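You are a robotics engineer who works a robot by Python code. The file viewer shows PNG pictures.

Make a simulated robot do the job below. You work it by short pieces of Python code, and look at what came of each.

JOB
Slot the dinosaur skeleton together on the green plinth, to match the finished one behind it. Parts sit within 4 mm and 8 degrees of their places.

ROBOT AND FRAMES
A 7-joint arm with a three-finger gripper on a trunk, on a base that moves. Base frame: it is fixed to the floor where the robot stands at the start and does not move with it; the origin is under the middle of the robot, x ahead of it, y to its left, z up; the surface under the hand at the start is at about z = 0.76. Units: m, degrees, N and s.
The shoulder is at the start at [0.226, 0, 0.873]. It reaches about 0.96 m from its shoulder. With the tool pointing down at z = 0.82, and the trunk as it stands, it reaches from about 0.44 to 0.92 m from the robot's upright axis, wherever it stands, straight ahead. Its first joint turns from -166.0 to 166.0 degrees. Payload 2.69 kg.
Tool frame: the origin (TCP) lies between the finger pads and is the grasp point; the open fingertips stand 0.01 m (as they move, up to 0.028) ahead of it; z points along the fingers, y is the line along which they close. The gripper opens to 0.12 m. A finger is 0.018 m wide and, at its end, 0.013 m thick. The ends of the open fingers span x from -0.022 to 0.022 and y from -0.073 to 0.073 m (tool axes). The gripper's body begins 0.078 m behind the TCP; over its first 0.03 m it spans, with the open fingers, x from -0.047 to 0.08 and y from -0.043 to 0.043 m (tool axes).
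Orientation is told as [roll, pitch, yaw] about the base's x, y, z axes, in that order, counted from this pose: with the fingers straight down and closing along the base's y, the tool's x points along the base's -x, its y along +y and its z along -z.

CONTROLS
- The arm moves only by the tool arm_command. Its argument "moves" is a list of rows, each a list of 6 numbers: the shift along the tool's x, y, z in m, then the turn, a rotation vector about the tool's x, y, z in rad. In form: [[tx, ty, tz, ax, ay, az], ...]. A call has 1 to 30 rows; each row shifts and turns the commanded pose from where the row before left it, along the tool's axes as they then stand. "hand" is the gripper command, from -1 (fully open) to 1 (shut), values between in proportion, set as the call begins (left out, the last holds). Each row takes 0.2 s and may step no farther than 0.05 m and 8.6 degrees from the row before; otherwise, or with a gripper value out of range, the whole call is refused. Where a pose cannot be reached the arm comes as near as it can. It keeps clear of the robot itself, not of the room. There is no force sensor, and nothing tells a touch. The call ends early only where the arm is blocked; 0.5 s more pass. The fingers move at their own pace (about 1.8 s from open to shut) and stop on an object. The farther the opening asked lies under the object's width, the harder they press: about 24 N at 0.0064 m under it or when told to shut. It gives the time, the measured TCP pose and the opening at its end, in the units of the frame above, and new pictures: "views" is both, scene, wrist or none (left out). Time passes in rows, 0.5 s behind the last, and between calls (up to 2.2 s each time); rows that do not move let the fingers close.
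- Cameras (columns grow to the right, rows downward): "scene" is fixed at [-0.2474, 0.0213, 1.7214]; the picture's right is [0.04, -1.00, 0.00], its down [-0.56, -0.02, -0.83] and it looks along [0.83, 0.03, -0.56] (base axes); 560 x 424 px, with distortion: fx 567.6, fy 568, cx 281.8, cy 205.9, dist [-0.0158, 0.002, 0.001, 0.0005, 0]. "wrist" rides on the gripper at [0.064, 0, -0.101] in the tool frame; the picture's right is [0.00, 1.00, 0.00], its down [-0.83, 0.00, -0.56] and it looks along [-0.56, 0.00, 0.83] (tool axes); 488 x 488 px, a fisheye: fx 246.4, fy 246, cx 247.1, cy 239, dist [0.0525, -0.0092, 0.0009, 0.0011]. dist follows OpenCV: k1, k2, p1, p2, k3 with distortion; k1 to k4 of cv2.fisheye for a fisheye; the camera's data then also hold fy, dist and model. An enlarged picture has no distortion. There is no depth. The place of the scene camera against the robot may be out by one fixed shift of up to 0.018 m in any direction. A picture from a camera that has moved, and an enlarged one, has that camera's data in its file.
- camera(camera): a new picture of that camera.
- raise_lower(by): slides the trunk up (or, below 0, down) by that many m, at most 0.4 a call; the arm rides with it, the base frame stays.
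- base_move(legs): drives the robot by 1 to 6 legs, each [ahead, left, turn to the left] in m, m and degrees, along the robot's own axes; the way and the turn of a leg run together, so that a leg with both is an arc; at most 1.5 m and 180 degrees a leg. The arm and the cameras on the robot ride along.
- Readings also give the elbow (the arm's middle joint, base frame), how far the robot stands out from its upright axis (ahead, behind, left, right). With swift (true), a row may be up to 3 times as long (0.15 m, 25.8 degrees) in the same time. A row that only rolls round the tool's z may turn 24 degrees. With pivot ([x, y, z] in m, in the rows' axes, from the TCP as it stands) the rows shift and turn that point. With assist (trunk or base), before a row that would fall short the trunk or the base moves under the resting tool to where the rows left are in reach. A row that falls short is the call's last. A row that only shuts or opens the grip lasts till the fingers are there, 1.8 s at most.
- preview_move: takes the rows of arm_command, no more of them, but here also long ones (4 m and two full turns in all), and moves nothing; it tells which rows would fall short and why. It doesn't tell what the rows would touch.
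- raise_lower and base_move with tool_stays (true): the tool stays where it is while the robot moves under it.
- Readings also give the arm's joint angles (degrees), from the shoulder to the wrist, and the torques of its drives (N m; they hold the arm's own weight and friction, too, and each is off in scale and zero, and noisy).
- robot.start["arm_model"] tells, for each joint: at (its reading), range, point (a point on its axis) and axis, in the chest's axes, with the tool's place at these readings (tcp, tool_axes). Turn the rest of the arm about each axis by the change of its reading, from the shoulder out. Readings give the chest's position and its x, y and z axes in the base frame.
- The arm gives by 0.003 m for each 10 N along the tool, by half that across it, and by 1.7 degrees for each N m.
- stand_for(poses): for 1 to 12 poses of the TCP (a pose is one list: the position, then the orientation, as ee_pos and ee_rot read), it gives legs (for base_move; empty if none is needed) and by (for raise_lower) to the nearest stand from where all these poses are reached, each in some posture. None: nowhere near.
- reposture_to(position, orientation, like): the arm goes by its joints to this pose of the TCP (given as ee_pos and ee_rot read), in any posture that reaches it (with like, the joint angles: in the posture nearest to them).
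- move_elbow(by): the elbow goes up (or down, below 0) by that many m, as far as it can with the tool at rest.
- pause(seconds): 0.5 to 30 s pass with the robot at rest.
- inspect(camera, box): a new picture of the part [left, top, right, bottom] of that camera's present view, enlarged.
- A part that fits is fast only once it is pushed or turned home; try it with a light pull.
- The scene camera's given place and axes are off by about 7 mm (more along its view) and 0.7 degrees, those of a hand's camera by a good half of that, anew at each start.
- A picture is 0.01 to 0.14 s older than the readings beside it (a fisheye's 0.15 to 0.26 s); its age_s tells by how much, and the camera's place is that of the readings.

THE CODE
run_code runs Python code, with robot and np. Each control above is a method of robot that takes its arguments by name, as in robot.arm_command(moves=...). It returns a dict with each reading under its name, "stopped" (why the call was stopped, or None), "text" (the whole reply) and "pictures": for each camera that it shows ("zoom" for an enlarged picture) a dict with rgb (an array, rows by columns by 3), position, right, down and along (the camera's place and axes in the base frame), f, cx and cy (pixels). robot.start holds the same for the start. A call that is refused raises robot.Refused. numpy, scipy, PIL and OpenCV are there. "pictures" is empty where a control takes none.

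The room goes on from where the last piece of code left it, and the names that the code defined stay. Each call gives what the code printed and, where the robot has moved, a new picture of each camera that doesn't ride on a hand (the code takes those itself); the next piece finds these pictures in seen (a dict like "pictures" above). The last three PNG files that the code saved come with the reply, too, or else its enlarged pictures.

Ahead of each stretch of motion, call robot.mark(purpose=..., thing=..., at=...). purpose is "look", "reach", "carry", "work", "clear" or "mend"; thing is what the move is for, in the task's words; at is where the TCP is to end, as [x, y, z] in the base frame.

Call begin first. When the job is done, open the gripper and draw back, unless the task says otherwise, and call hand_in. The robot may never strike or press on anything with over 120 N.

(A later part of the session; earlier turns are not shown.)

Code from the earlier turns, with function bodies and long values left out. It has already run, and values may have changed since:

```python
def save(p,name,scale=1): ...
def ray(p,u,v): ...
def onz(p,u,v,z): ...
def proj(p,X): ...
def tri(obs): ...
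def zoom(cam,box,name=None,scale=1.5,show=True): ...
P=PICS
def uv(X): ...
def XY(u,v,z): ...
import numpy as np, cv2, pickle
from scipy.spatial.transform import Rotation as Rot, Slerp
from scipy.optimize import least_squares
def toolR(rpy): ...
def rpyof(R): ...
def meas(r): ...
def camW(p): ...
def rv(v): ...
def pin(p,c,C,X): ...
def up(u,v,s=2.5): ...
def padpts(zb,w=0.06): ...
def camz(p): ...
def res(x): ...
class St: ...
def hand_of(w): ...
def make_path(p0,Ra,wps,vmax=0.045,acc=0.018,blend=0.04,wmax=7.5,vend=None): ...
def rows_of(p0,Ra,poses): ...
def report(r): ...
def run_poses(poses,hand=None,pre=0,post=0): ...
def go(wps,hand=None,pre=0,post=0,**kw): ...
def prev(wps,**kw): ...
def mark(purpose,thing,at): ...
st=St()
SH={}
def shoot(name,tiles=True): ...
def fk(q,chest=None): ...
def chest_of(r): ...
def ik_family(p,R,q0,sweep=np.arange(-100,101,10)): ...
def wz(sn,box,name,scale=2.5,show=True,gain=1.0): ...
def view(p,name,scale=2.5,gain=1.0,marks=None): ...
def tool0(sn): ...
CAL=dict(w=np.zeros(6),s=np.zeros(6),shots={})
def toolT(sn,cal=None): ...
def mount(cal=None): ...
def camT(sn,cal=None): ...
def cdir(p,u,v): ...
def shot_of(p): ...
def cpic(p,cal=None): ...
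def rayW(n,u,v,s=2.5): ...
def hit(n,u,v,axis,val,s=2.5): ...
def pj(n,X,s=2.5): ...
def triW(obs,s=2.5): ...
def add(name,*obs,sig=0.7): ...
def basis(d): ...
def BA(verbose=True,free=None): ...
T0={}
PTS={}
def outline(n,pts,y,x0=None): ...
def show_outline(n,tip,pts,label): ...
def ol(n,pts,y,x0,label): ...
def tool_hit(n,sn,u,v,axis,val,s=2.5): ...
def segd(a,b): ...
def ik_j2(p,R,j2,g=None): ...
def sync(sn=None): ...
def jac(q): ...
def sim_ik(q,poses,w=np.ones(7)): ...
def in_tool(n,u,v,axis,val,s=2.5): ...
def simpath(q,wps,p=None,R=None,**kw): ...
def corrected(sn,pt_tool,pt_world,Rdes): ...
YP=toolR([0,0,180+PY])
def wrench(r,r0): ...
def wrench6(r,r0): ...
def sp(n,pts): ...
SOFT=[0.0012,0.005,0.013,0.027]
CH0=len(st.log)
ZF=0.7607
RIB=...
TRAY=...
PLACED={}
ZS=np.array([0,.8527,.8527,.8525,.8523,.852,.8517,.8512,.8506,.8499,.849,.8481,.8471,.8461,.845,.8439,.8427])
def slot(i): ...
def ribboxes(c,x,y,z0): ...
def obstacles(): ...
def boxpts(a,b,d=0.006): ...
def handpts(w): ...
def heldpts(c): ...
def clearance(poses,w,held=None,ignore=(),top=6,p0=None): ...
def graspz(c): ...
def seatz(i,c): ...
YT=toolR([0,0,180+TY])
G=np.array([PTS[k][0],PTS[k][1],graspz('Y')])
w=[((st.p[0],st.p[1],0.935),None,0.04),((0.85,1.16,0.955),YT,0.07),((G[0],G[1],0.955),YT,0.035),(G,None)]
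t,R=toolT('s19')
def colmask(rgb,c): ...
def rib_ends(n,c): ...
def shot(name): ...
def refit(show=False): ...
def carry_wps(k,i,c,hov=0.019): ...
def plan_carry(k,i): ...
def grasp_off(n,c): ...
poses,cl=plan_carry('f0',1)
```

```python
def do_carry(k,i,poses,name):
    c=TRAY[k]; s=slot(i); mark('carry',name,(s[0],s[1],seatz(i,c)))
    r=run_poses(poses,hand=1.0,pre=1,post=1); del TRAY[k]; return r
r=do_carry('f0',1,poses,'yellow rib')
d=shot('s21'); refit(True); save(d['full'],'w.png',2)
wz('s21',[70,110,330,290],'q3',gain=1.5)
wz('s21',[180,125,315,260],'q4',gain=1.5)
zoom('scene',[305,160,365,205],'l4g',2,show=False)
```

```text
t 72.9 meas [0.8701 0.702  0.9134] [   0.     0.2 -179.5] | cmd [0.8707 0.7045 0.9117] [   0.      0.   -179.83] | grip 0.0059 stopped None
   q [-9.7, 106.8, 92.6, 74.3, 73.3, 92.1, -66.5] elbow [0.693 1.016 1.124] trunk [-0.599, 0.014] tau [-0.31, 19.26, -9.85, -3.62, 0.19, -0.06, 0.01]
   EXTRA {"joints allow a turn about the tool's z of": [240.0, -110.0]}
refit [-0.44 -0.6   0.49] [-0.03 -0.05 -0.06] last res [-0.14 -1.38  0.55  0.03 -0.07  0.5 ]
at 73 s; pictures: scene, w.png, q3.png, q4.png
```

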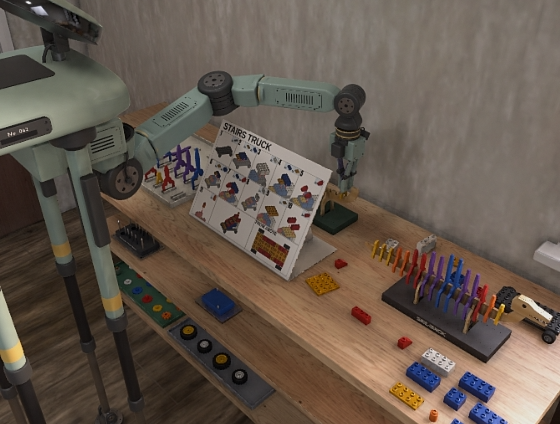

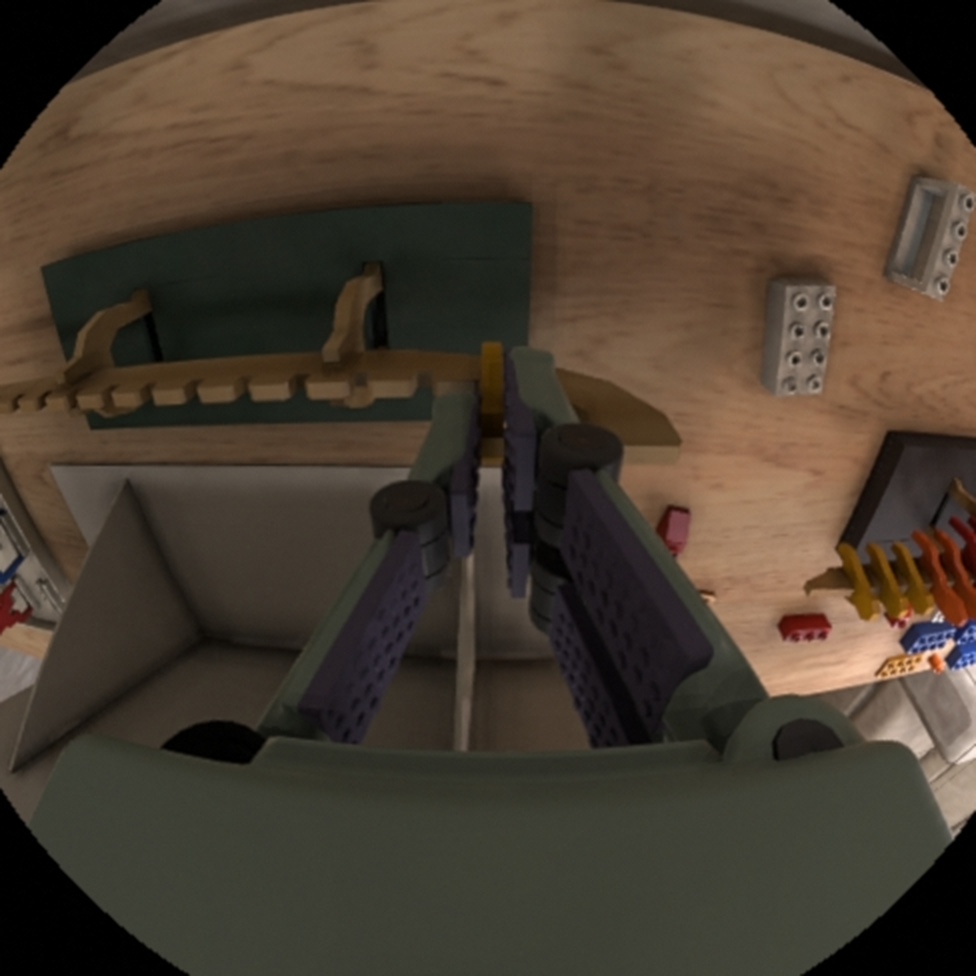

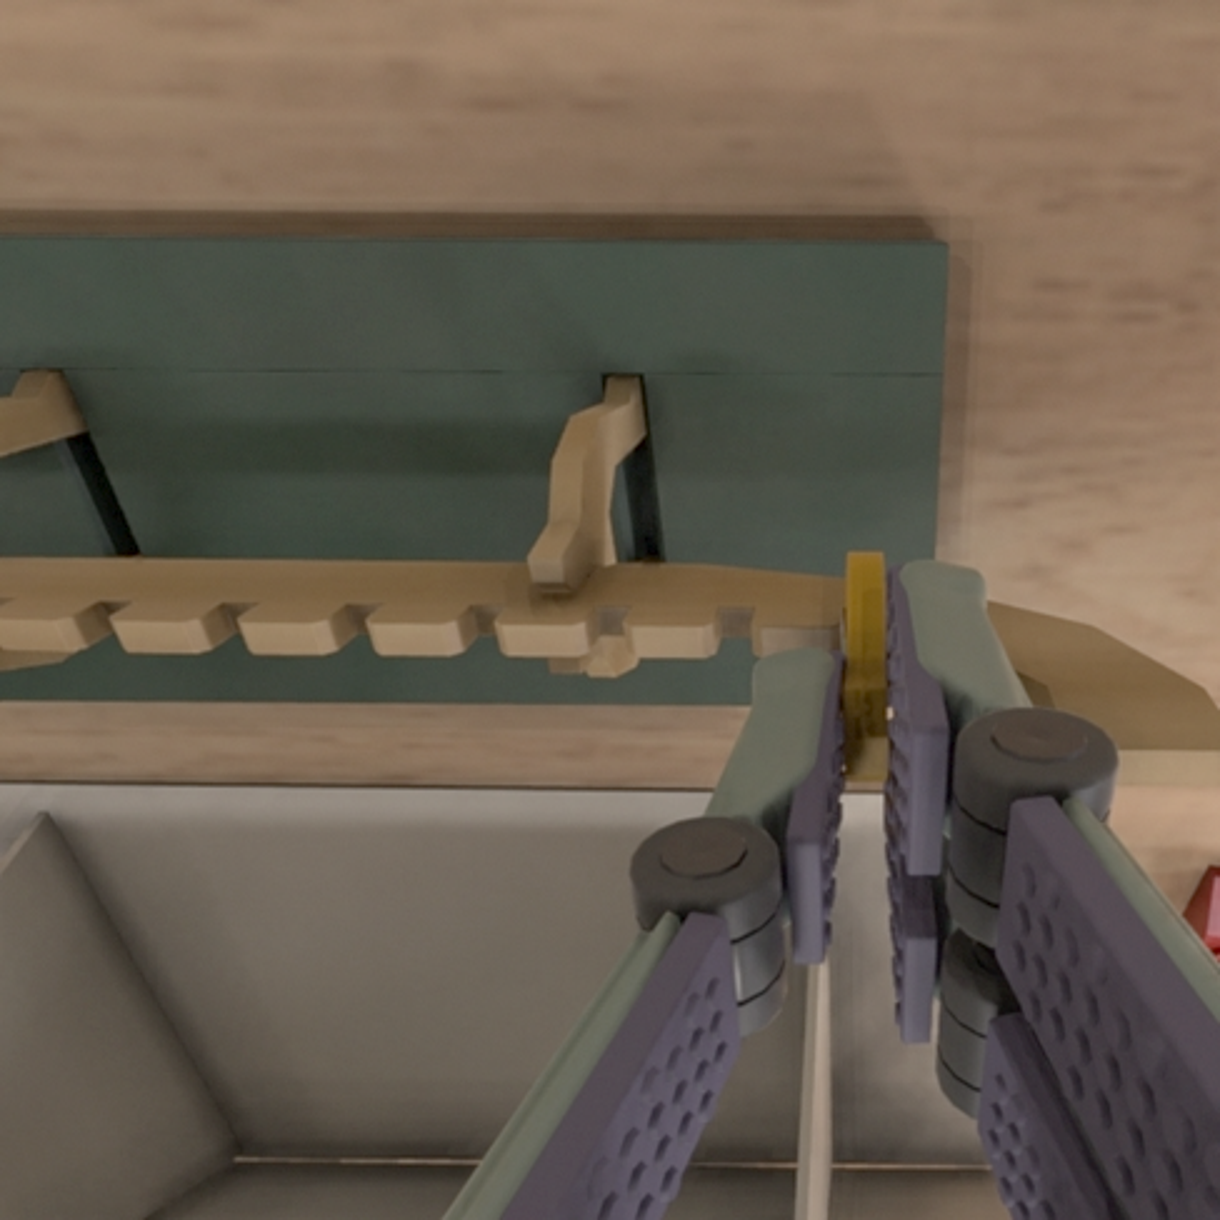

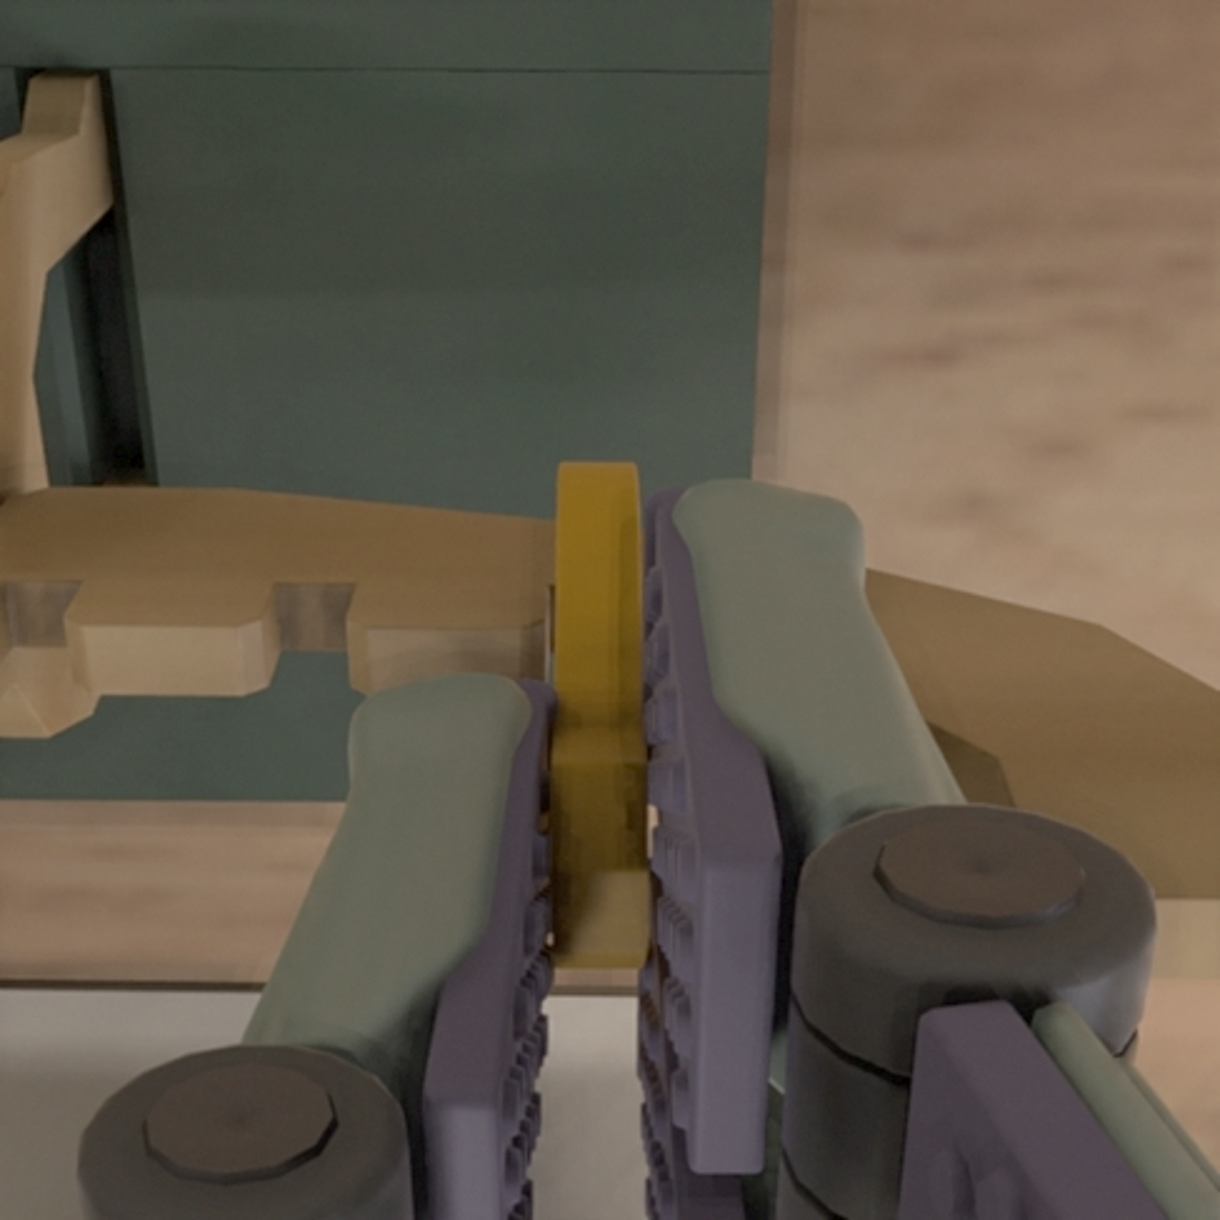

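```python
def held_centre(n,c,zb,foot=None,tip=None):
    """rib's slot top in the tool frame from its outer foot corner and its tip"""
    (ua,va),(ub,vb)=rib_ends(n,c); c0,C0=mount()
    if foot: ua,va=up(*foot)
    if tip: ub,vb=up(*tip)
    def h(u,v,z): dd=C0@cdir(P[n],u,v); return c0+dd*(z-c0[2])/dd[2]
    F=h(ua,va,zb)-[HW[c],0,0]; T=h(ub,vb,zb-RIB[c]['h'])+[0.00325,0,0]
    a=RIB[c]['s']/RIB[c]['h']; X=F*(1-a)+T*a
    print('px foot',np.round((np.array([ua,va])+.5)*2.5),'tip',np.round((np.array([ub,vb])+.5)*2.5),'| foot',(F*1000).round(2),'tip',(T*1000).round(2)); return X
HW=dict(Y=0.0132)
t,R=toolT('s21'); print(t,rpyof(R))
X=held_centre('q4','Y',0.0608,tip=(600,968)); print('rib slot top world',t+R@X)
for n,i,pts in (('q4',2,((277,583),(357,583),(283,650),(350,650))),('q4',3,((5,582),(82,582))),('q3',4,((466,605),(503,605))),('q3',5,((340,603),(380,603))),('q3',6,((216,602),(255,602)))):
    h=np.array([hit(n,u,v,2,ZS[i]) for u,v in pts]); print(i,h.round(4).tolist(),'d',((h[:2].mean(0)-[0.003,0,0]-slot(i))*1000).round(2))
print('plinth',hit('q3',947,242,2,0.779),hit('q3',602,373,2,0.779),hit('q3',643,374,2,0.779),hit('q3',400,702,2,0.779))
view(P['l4g'],'l4g',2,1.4)
```

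```text
[0.8701 0.7025 0.9127] [   0.0005    0.1191 -179.3851]
px foot [598. 465.] tip [600. 968.] | foot [-1.07 -0.38 60.8 ] tip [-1.26  0.12 12.8 ]
rib slot top world [0.869  0.7027 0.8719]
2 [[0.8726, 0.7288, 0.8527], [0.8727, 0.7223, 0.8527], [0.8668, 0.7287, 0.8527], [0.8669, 0.7232, 0.8527]] d [-0.97 -0.95  0.  ]
3 [[0.8723, 0.7508, 0.8525], [0.8724, 0.7446, 0.8525]] d [-1.17 -0.83  0.  ]
4 [[0.8722, 0.7741, 0.8523], [0.8723, 0.7675, 0.8523]] d [-1.19  0.29  0.  ]
5 [[0.8722, 0.7967, 0.852], [0.8723, 0.7895, 0.852]] d [-1.14  0.59  0.  ]
6 [[0.872, 0.819, 0.8517], [0.8721, 0.812, 0.8517]] d [-1.28  1.01  0.  ]
plinth [0.9258 0.6865 0.779 ] [0.8995 0.7637 0.779 ] [0.8994 0.7543 0.779 ] [0.8153 0.8323 0.779 ]
at 73 s; pictures: l4g.png
```

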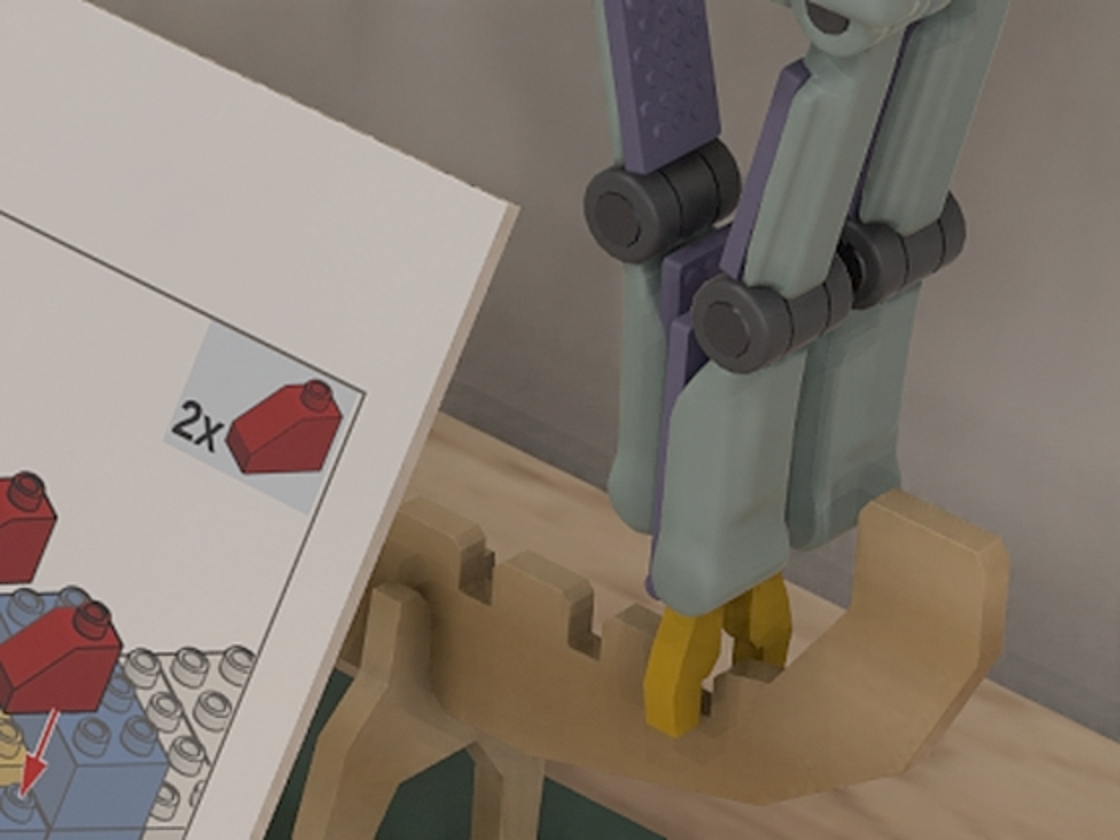

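```python
def insert(d_xy,dz):
    p=st.p+[d_xy[0],d_xy[1],0]
    zs=[0.002,0.006,0.0105,0.0145,0.017]; poses=[(p+[0,0,-z],st.R) for z in zs if z<dz-0.0008]+[(p+[0,0,-dz],st.R)]
    r0=st.r; r=run_poses(poses,post=1); print('force',wrench(r,r0).round(1)); return r
r=insert((0.0007,0.0009),0.0182)
d=shot('s22')
wz('s22',[120,110,330,290],'q5',gain=1.5)
zoom('scene',[305,160,365,205],'l4h',2,show=False); view(P['l4h'],'l4h',2,1.4)
```

```text
t 74.4 meas [0.8724 0.7051 0.8953] [  -0.1    0.2 -179.6] | cmd [0.8709 0.7048 0.894 ] [   0.03    0.05 -179.89] | grip 0.0059 stopped None
   q [-10.2, 105.6, 93.5, 75.3, 74.2, 90.6, -66.7] elbow [0.697 1.02  1.115] trunk [-0.599, 0.014] tau [-0.78, 19.53, -10.38, -2.98, 0.14, -0.04, -0.01]
   EXTRA {"joints allow a turn about the tool's z of": [240.0, -110.0]}
force [ 1.4 -1.  -1.2]
at 74 s; pictures: scene, q5.png, l4h.png
```

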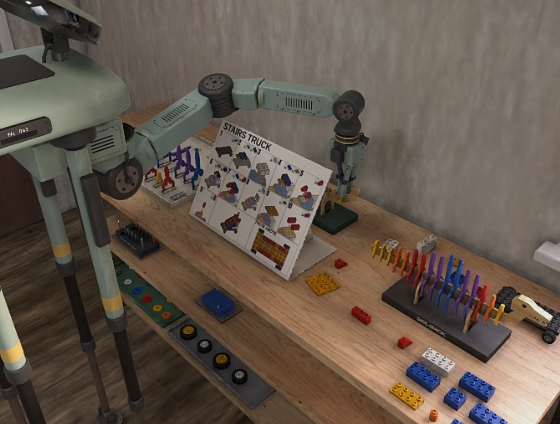

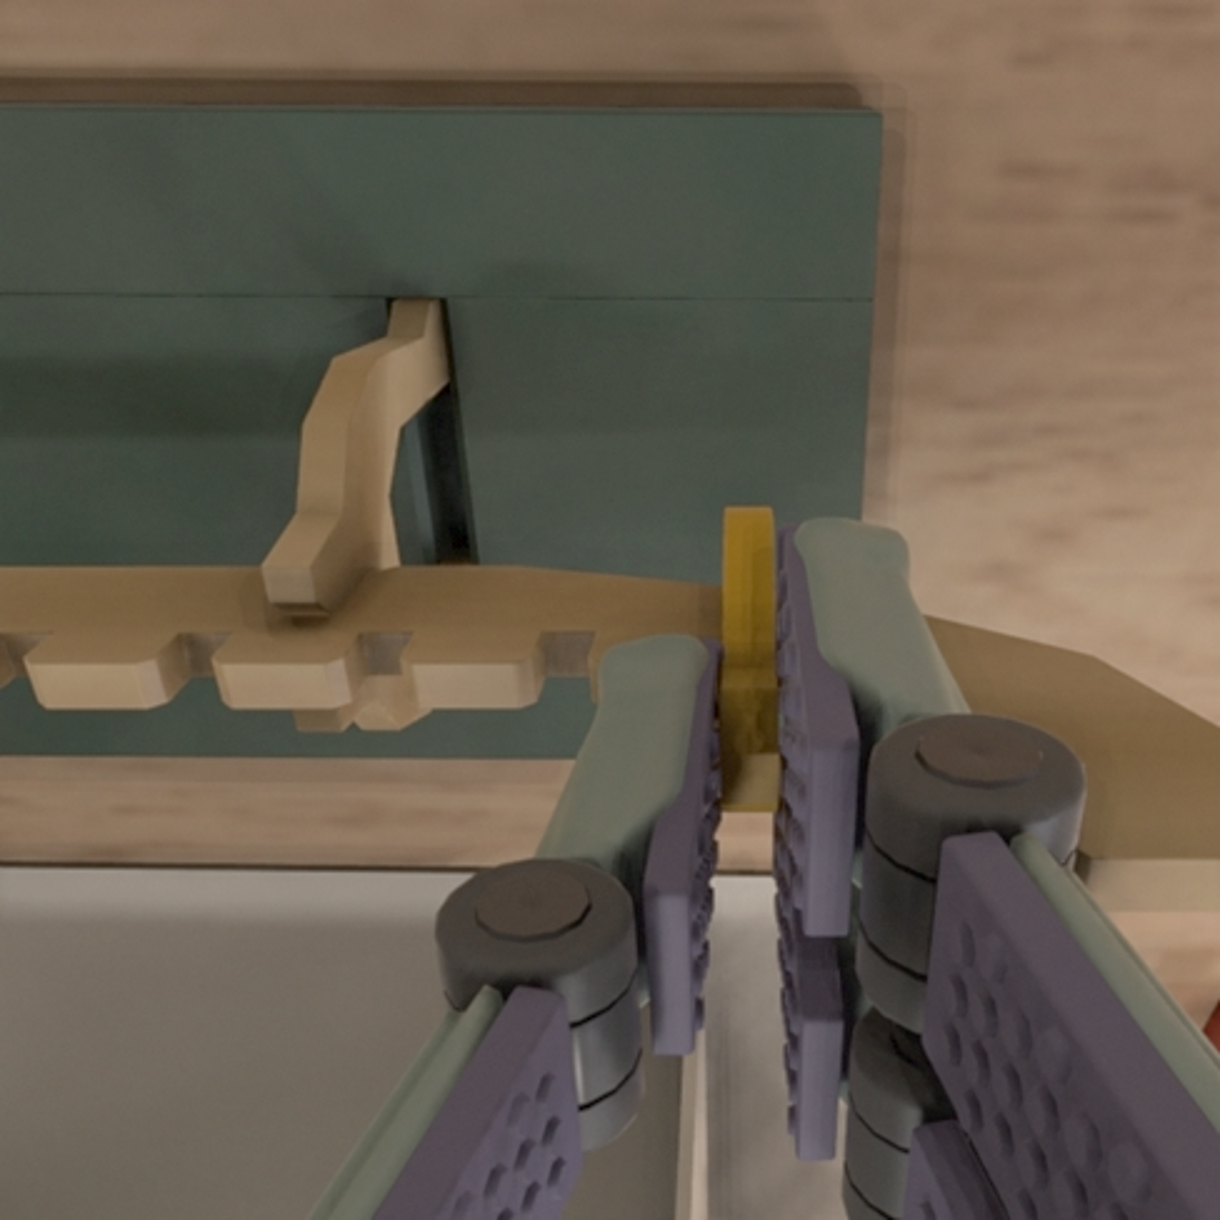

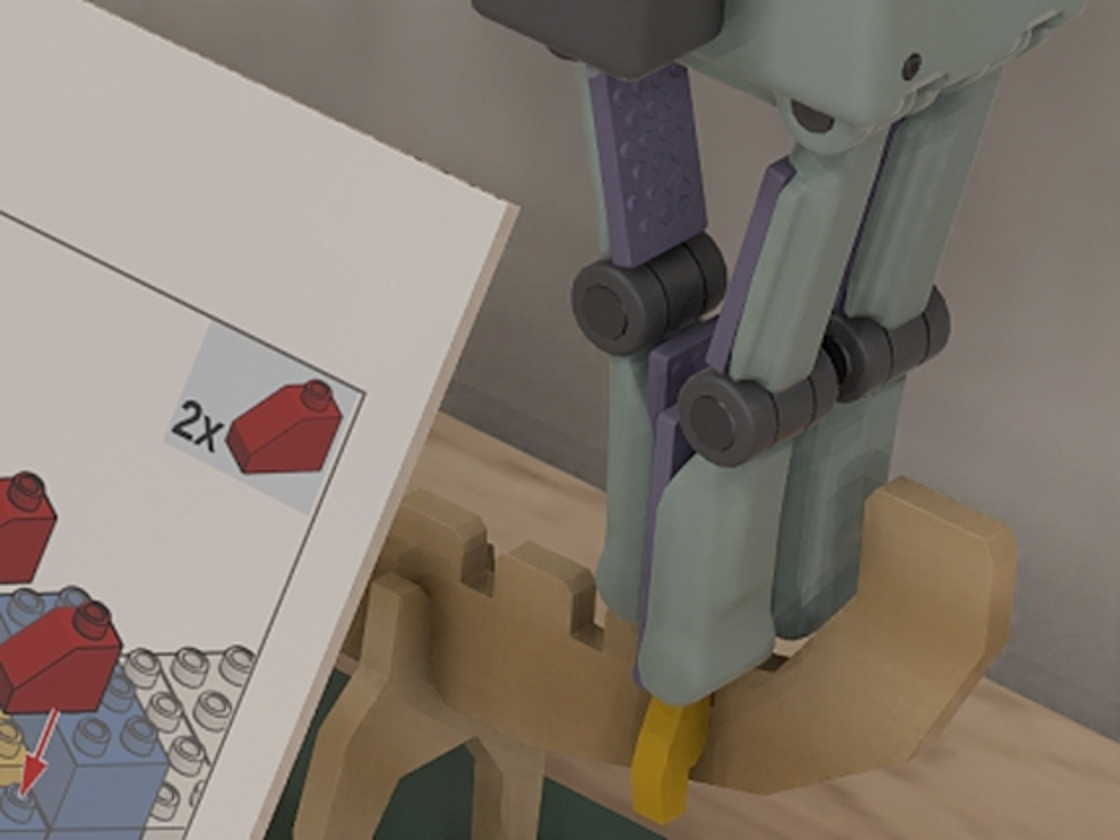

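```python
def locate(sn,obs,rot_sig=0.0015):
    """obs: (picture,u,v,world point with nan for free coordinates)"""
    def f(x):
        CAL['shots'][sn]=x; o=[]
        for n,u,v,X in obs:
            X=np.array(X,float); h=hit(n,u,v,2,X[2]); o+=[e/0.0002 for e in (h-X)[:2] if np.isfinite(e)]
        return np.r_[o,x[:3]/0.001,x[3:]/rot_sig]
    s=least_squares(f,np.zeros(6),x_scale=0.001); f(s.x); t,R=toolT(sn); print(sn,'d',(s.x[:3]*1000).round(2),np.degrees(s.x[3:]).round(2),'->',t.round(4),rpyof(R).round(2),'res',np.abs(s.fun[:-6]).max().round(1)); return t,R
nan=np.nan
ta,Ra=locate('s21',[('q3',947,242,PTS['gBRt']),('q3',602,373,PTS['s1fl']),('q3',643,374,PTS['s1fr']),('q3',400,702,(0.8159,nan,0.779)),('q4',300,801,(0.8164,nan,0.779)),('q4',770,72,(0.9004,0.687,0.779)),('q4',101,69,PTS['s1fr'])])
tb,Rb=locate('s22',[('q5',882,113,PTS['gBRt']),('q5',387,297,PTS['s1fl']),('q5',446,297,PTS['s1fr']),('q5',300,757,(0.8162,nan,0.779)),('q5',873,299,(0.9004,0.687,0.779))])
print('moved',(tb-ta)*1000,'rib moved',(tb+Rb@X-ta-Ra@X)*1000)
for n,i,pts in (('q4',2,((277,583),(357,583))),('q4',3,((5,582),(82,582))),('q5',2,((541,632),(595,632))),('q5',3,((357,632),(412,632))),('q5',4,((176,633),(232,633)))):
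    h=np.array([hit(n,u,v,2,ZS[i]) for u,v in pts]); print(n,i,'d',((h[:2].mean(0)-[0.003,0,0]-slot(i))*1000).round(2))
print('rib',(ta+Ra@X-slot(1))*1000,(tb+Rb@X-slot(1))*1000)
for s in ('s21','s22'): print(meas(SH[s]['r'])[0],2*T0[s][0]-meas(SH[s]['r'])[0],SH[s]['r']['chest position'],SH[s]['r']['robot x, y, heading'])
```

```text
s21 d [ 0.32  0.57 -1.27] [ 0.05  0.01 -0.02] -> [0.8704 0.7031 0.9115] [  -0.05    0.11 -179.41] res 3.5
s22 d [-0.99  0.01 -1.31] [-0.02 -0.   -0.08] -> [0.8717 0.7056 0.8938] [  -0.1     0.18 -179.48] res 1.1
moved [  1.3331   2.5006 -17.6792] rib moved [  1.3853   2.5393 -17.6803]
q4 2 d [-0.17 -0.52  0.  ]
q4 3 d [-0.37 -0.56  0.  ]
q5 2 d [1.46 1.2  0.  ]
q5 3 d [1.18 1.44 0.  ]
q5 4 d [0.78 1.46 0.  ]
rib [-1.3299 -1.2071 17.9649] [0.0554 1.3322 0.2846]
[0.8701 0.702  0.9134] [0.8701 0.703  0.9121] [0.872, 0.5607, 1.0211] [0.7836, 0.6512, -45.3]
[0.8724 0.7051 0.8953] [0.873  0.7061 0.8949] [0.8719, 0.5607, 1.0211] [0.7836, 0.6512, -45.3]
at 74 s; pictures: none, as the robot has not moved
```

```python
def reach_wps(k,hov=0.012):
    c=TRAY[k]; p=st.p; G=np.array([PTS[k][0],PTS[k][1],ZF+RIB[c]['h']+0.028+hov])
    over=[slot(j)[2]+RIB[cc]['h']-RIB[cc]['s'] for j,cc in PLACED.items() if slot(j)[1]>p[1]-0.03]+[0.862]
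    z1=max(over)+0.028+0.022
    tall=[ZF+RIB[cc]['h'] for kk,cc in TRAY.items() if PTS[kk][1]<G[1]+0.06 and (kk[0]=='b' or k[0]=='f')]
    z2=max(max(tall)+0.028+0.02,z1,G[2]+0.02)
    return [((p[0],p[1],z1+0.012),None,0.022),((0.86,max(G[1]-0.15,1.15),max(z1+0.012,z2)),YT,0.09),((G[0],G[1],z2),YT,0.025),(G,None)]
def release_and_reach(i,c,k,name,shift=(0,0),w=0.0105,go_=True):
    PLACED[i]=c; p0=st.p.copy(); p1=p0+[shift[0],shift[1],0]; st.p=p1
    wps=reach_wps(k); poses=make_path(p1,st.R,wps,vend=SOFT[1:]); cl=clearance(poses,w,ignore=('rib%d'%i,),top=5); st.p=p0
    bad=[kk for kk,v in cl.items() if v[0]<0.008 and v[1]>4]
    if bad or not go_: print('NOT RUN',bad); return
    mark('clear',name[0],p1+[0,0,0.04])
    r=run_poses([(p1,st.R)] if any(shift) else [],hand=hand_of(w),pre=1); st.log[-1][2]['contact']=True
    mark('reach',name[1],(PTS[k][0],PTS[k][1],graspz(TRAY[k])))
    return run_poses(poses,post=1)
st.log[-1][2]['avg']=(tb,Rb); st.log[-2][2]['avg']=(ta,Ra); st.log[-2][2]['contact']=True
r=release_and_reach(1,'Y','b7',('yellow rib','orange rib'),shift=(-0.0008,-0.0012),w=0.011)
d=shot('s23'); refit(True)
wz('s23',[180,110,315,245],'q6',gain=1.3)
zoom('scene',[305,160,365,205],'l4i',2,show=False); view(P['l4i'],'l4i',2,1.4)
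tip,e=grasp_off('q6','O')
```

```text
clear(mm,row/25): hand-neck 0@0, hand-spine 4@0, hand-b7 12@27, hand-b8 31@27, hand-legs 37@0
t 75.4 meas [0.8709 0.7044 0.895 ] [   0.    -0.1 -179.6] | cmd [0.8701 0.7036 0.894 ] [   0.03    0.05 -179.89] | grip 0.0108 stopped None
   q [-10.2, 105.5, 93.4, 75.3, 74.1, 90.6, -66.8] elbow [0.697 1.02  1.115] trunk [-0.599, 0.014] tau [-0.2, 20.52, -10.39, -3.04, 0.07, -0.07, 0.01]
   EXTRA {"joints allow a turn about the tool's z of": [240.0, -110.0]}
t 80.8 meas [0.6978 1.5002 0.8659] [   0.    -0.1 -179.6] | cmd [0.6998 1.5002 0.8667] [   0.      0.   -179.55] | grip 0.0108 stopped None
   q [-94.1, 96.8, 86.7, 75.0, 84.2, 94.9, 16.6] elbow [0.367 1.363 1.069] trunk [-0.599, 0.014] tau [0.17, 19.87, -10.47, -1.67, 0.06, 0.0, 0.08]
   EXTRA {"joints allow a turn about the tool's z of": [150.0, -190.0]}
refit [-0.97  0.42 -0.51] [-0.03  0.05  0.12] last res [-0.24 -0.13 -0.33 -0.01  0.05 -0.03]
rib tip world [0.6995 1.4993 0.8267] in tool [ 0.92  1.2  39.15] foot hw [17.1  0.2]
at 81 s; pictures: scene, q6.png, l4i.png
```

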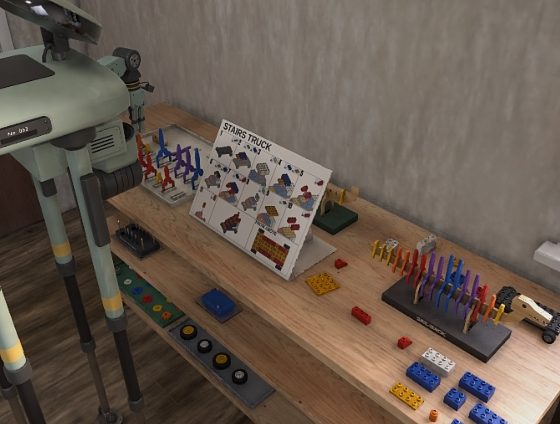

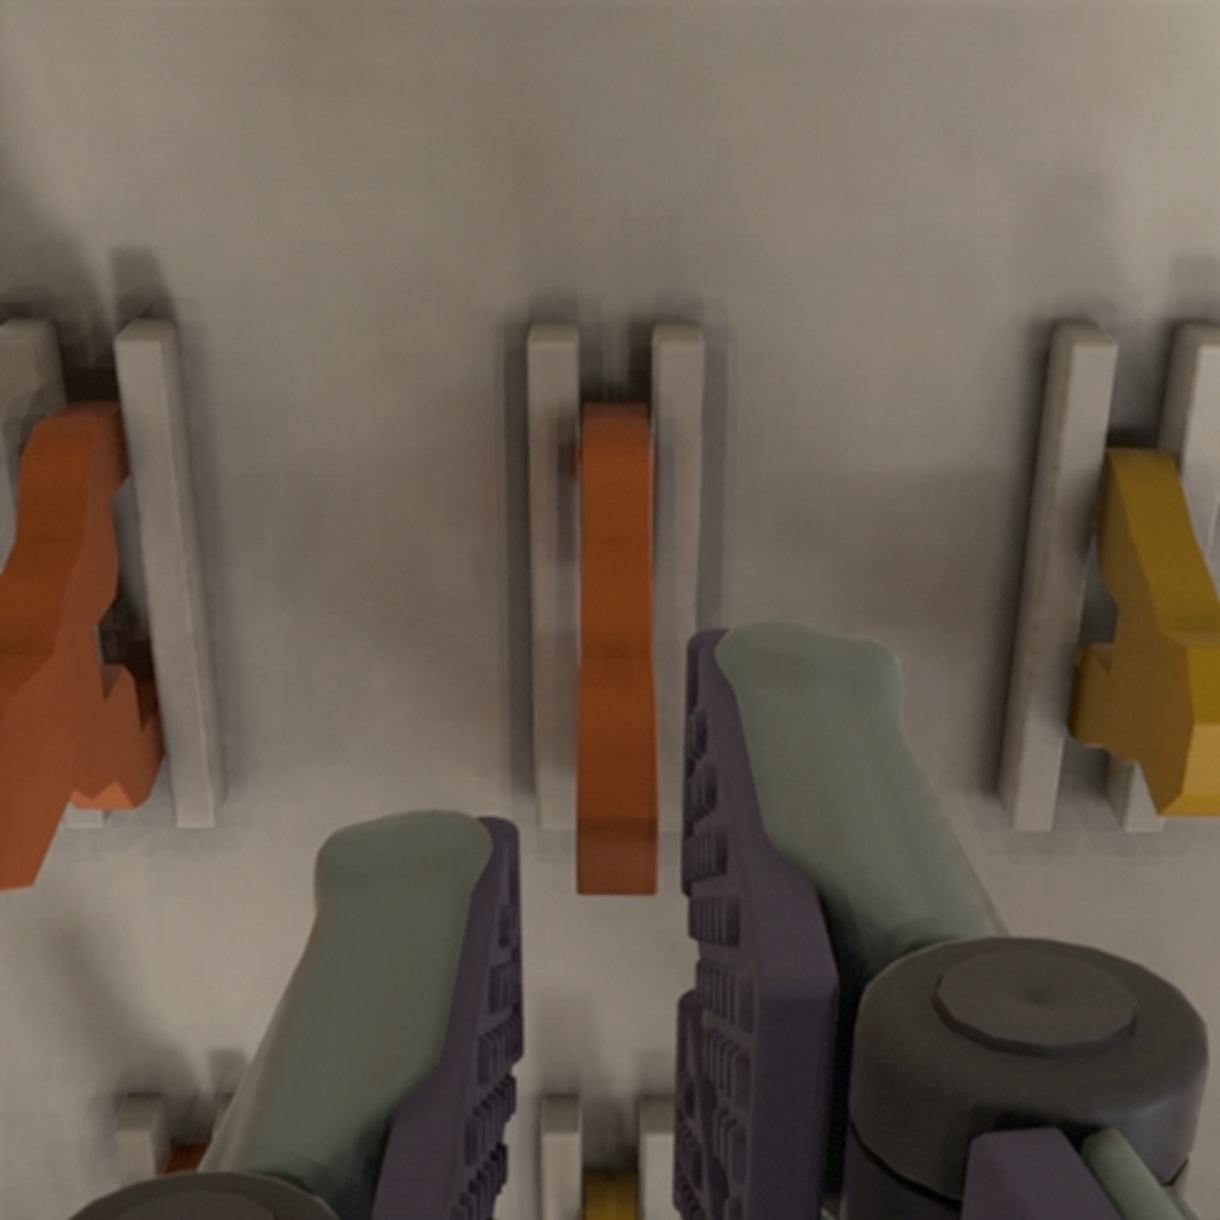

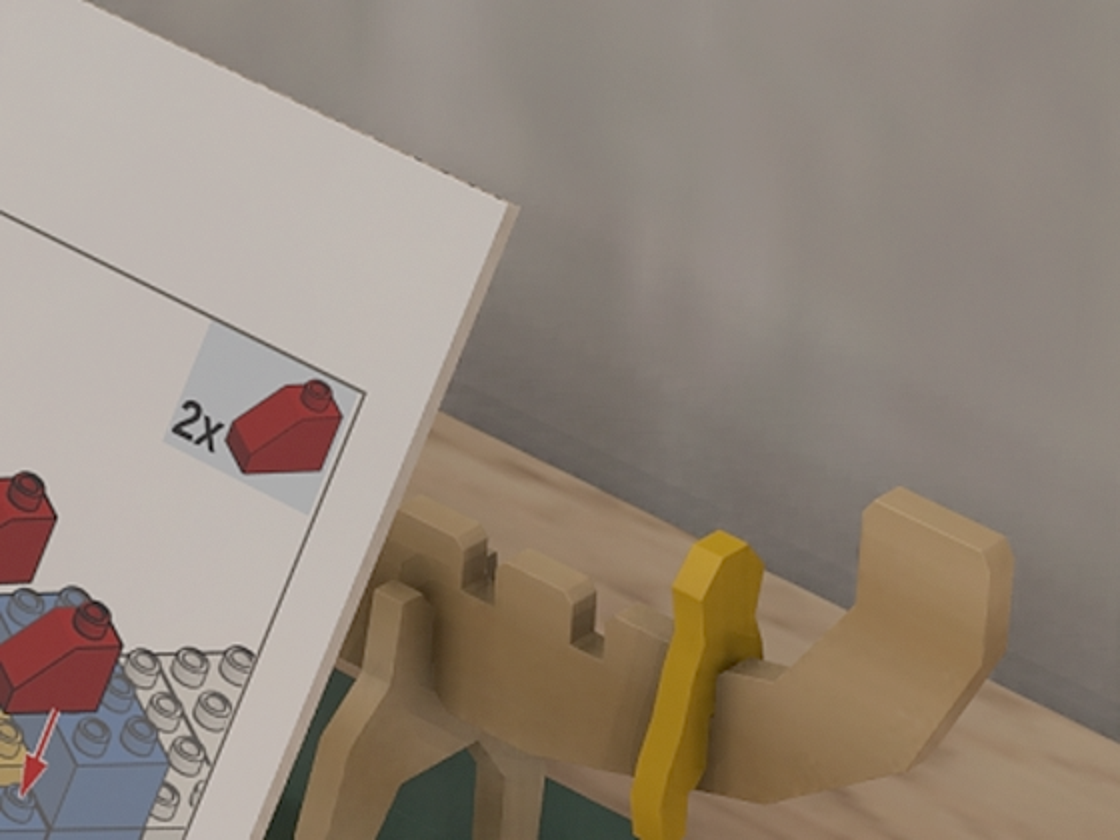

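```python
print('Y1 tip',hit('l4i',722,542,0,0.8707,2))
HW['O']=0.0171; RIB['O']['hw']=0.018
SOFT2=[0.0007,0.0025,0.007,0.015,0.028]
NS=[24]
def nshot():
    NS[0]+=1; n='s%d'%NS[0]; shot(n); return n
def descend(k,e):
    c=TRAY[k]; t,R=toolT('s%d'%NS[0]); dxy=R@np.array([e[0],e[1],0]); dz=graspz(c)-t[2]
    p=st.p+[dxy[0],dxy[1],dz]
    r=go([((p[0],p[1],st.p[2]-0.008),None,0.005),(p,None)],hand=hand_of(0.019),acc=0.012,vend=[0.002,0.008,0.016])
    sn=nshot(); wz(sn,[180,125,315,260],'gr',show=False); tip,e=grasp_off('gr',c)
    if abs(e[0])>0.0015 or abs(e[1])>0.002:
        t,R=toolT(sn); dxy=R@np.array([e[0],e[1],0]); go([(st.p+[dxy[0],dxy[1],0],None)],post=1)
        sn=nshot(); wz(sn,[180,125,315,260],'gr',show=False); tip,e=grasp_off('gr',c)
    refit(True); st.zb=0.5*(toolT(sn)[0][2]+st.p[2])-ZF; print('zb',st.zb); return e
def carry(k,i,name,jmin=0.085):
    c=TRAY[k]; w=carry_wps(k,i,c); poses=make_path(st.p,st.R,w,vend=SOFT2)
    cl=clearance(poses,0.006,heldpts(c),ignore=(k,)); Q=simpath(st.r['joint angles'],w)
    bad=[kk for kk,v in cl.items() if v[0]<0.008 and 3<v[1]<len(poses)-5]
    pts=fk(Q[-1])[2]
    if bad or segd(pts[3],pts[5])<jmin or len(poses)>28: print('NOT RUN',bad,len(poses)); return False
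    do_carry(k,i,poses,name); sn=nshot(); st.log[-1][2]['hover']=True
    wz(sn,[180,110,315,270],'hv_c',gain=1.5,show=False); wz(sn,[110,100,380,290],'hv_w',gain=1.5,show=False)
    st.job=(i,c); return True
NS[0]=23
e=descend('b7',e)
if carry('b7',2,'orange rib'):
    view(P['hv_w'],'hv_w',2.5,1.5); view(P['hv_c'],'hv_c',2.5,1.5)
```

```text
Y1 tip [0.8707 0.7039 0.881 ]
t 81.9 meas [0.7001 1.4996 0.8316] [   0.    -0.1 -179.6] | cmd [0.6998 1.4994 0.832 ] [   0.03   -0.05 -179.43] | grip 0.0189 stopped None
   q [-94.3, 94.3, 88.7, 76.1, 86.0, 92.4, 16.1] elbow [0.364 1.363 1.051] trunk [-0.599, 0.014] tau [-0.71, 19.45, -10.29, -0.92, 0.16, -0.06, 0.06]
   EXTRA {"joints allow a turn about the tool's z of": [150.0, -190.0]}
rib tip world [0.7003 1.4983 0.8267] in tool [-0.29  0.6   5.09] foot hw [17.   0.3]
refit [ 0.27 -0.07 -0.11] [-0.01  0.01 -0.02] last res [ 0.49 -0.4  -0.13 -0.04  0.02 -0.03]
zb 0.07115680500497978
clear(mm,row/26): part-spine 0@23, hand-rib1 10@28, part-rib1 16@28, part-legs 26@24, hand-neck 27@28, hand-spine 28@28
n 24 end q [-13. 107.  92.  77.  73.  92. -66.] j2 range 95.0 110.0 j6 max 101.0 card min 0.111 at 23
t 88.1 meas [0.869  0.7264 0.9183] [   0.    -0.1 -179.6] | cmd [0.8706 0.7265 0.9177] [   0.      0.   -179.83] | grip 0.006 stopped None
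   q [-13.3, 107.7, 92.0, 77.1, 72.2, 91.9, -65.8] elbow [0.69  1.042 1.127] trunk [-0.599, 0.014] tau [-0.14, 18.93, -10.27, -3.34, 0.06, -0.1, 0.02]
   EXTRA {"joints allow a turn about the tool's z of": [240.0, -110.0]}
at 88 s; pictures: scene, hv_w.png, hv_c.png
```

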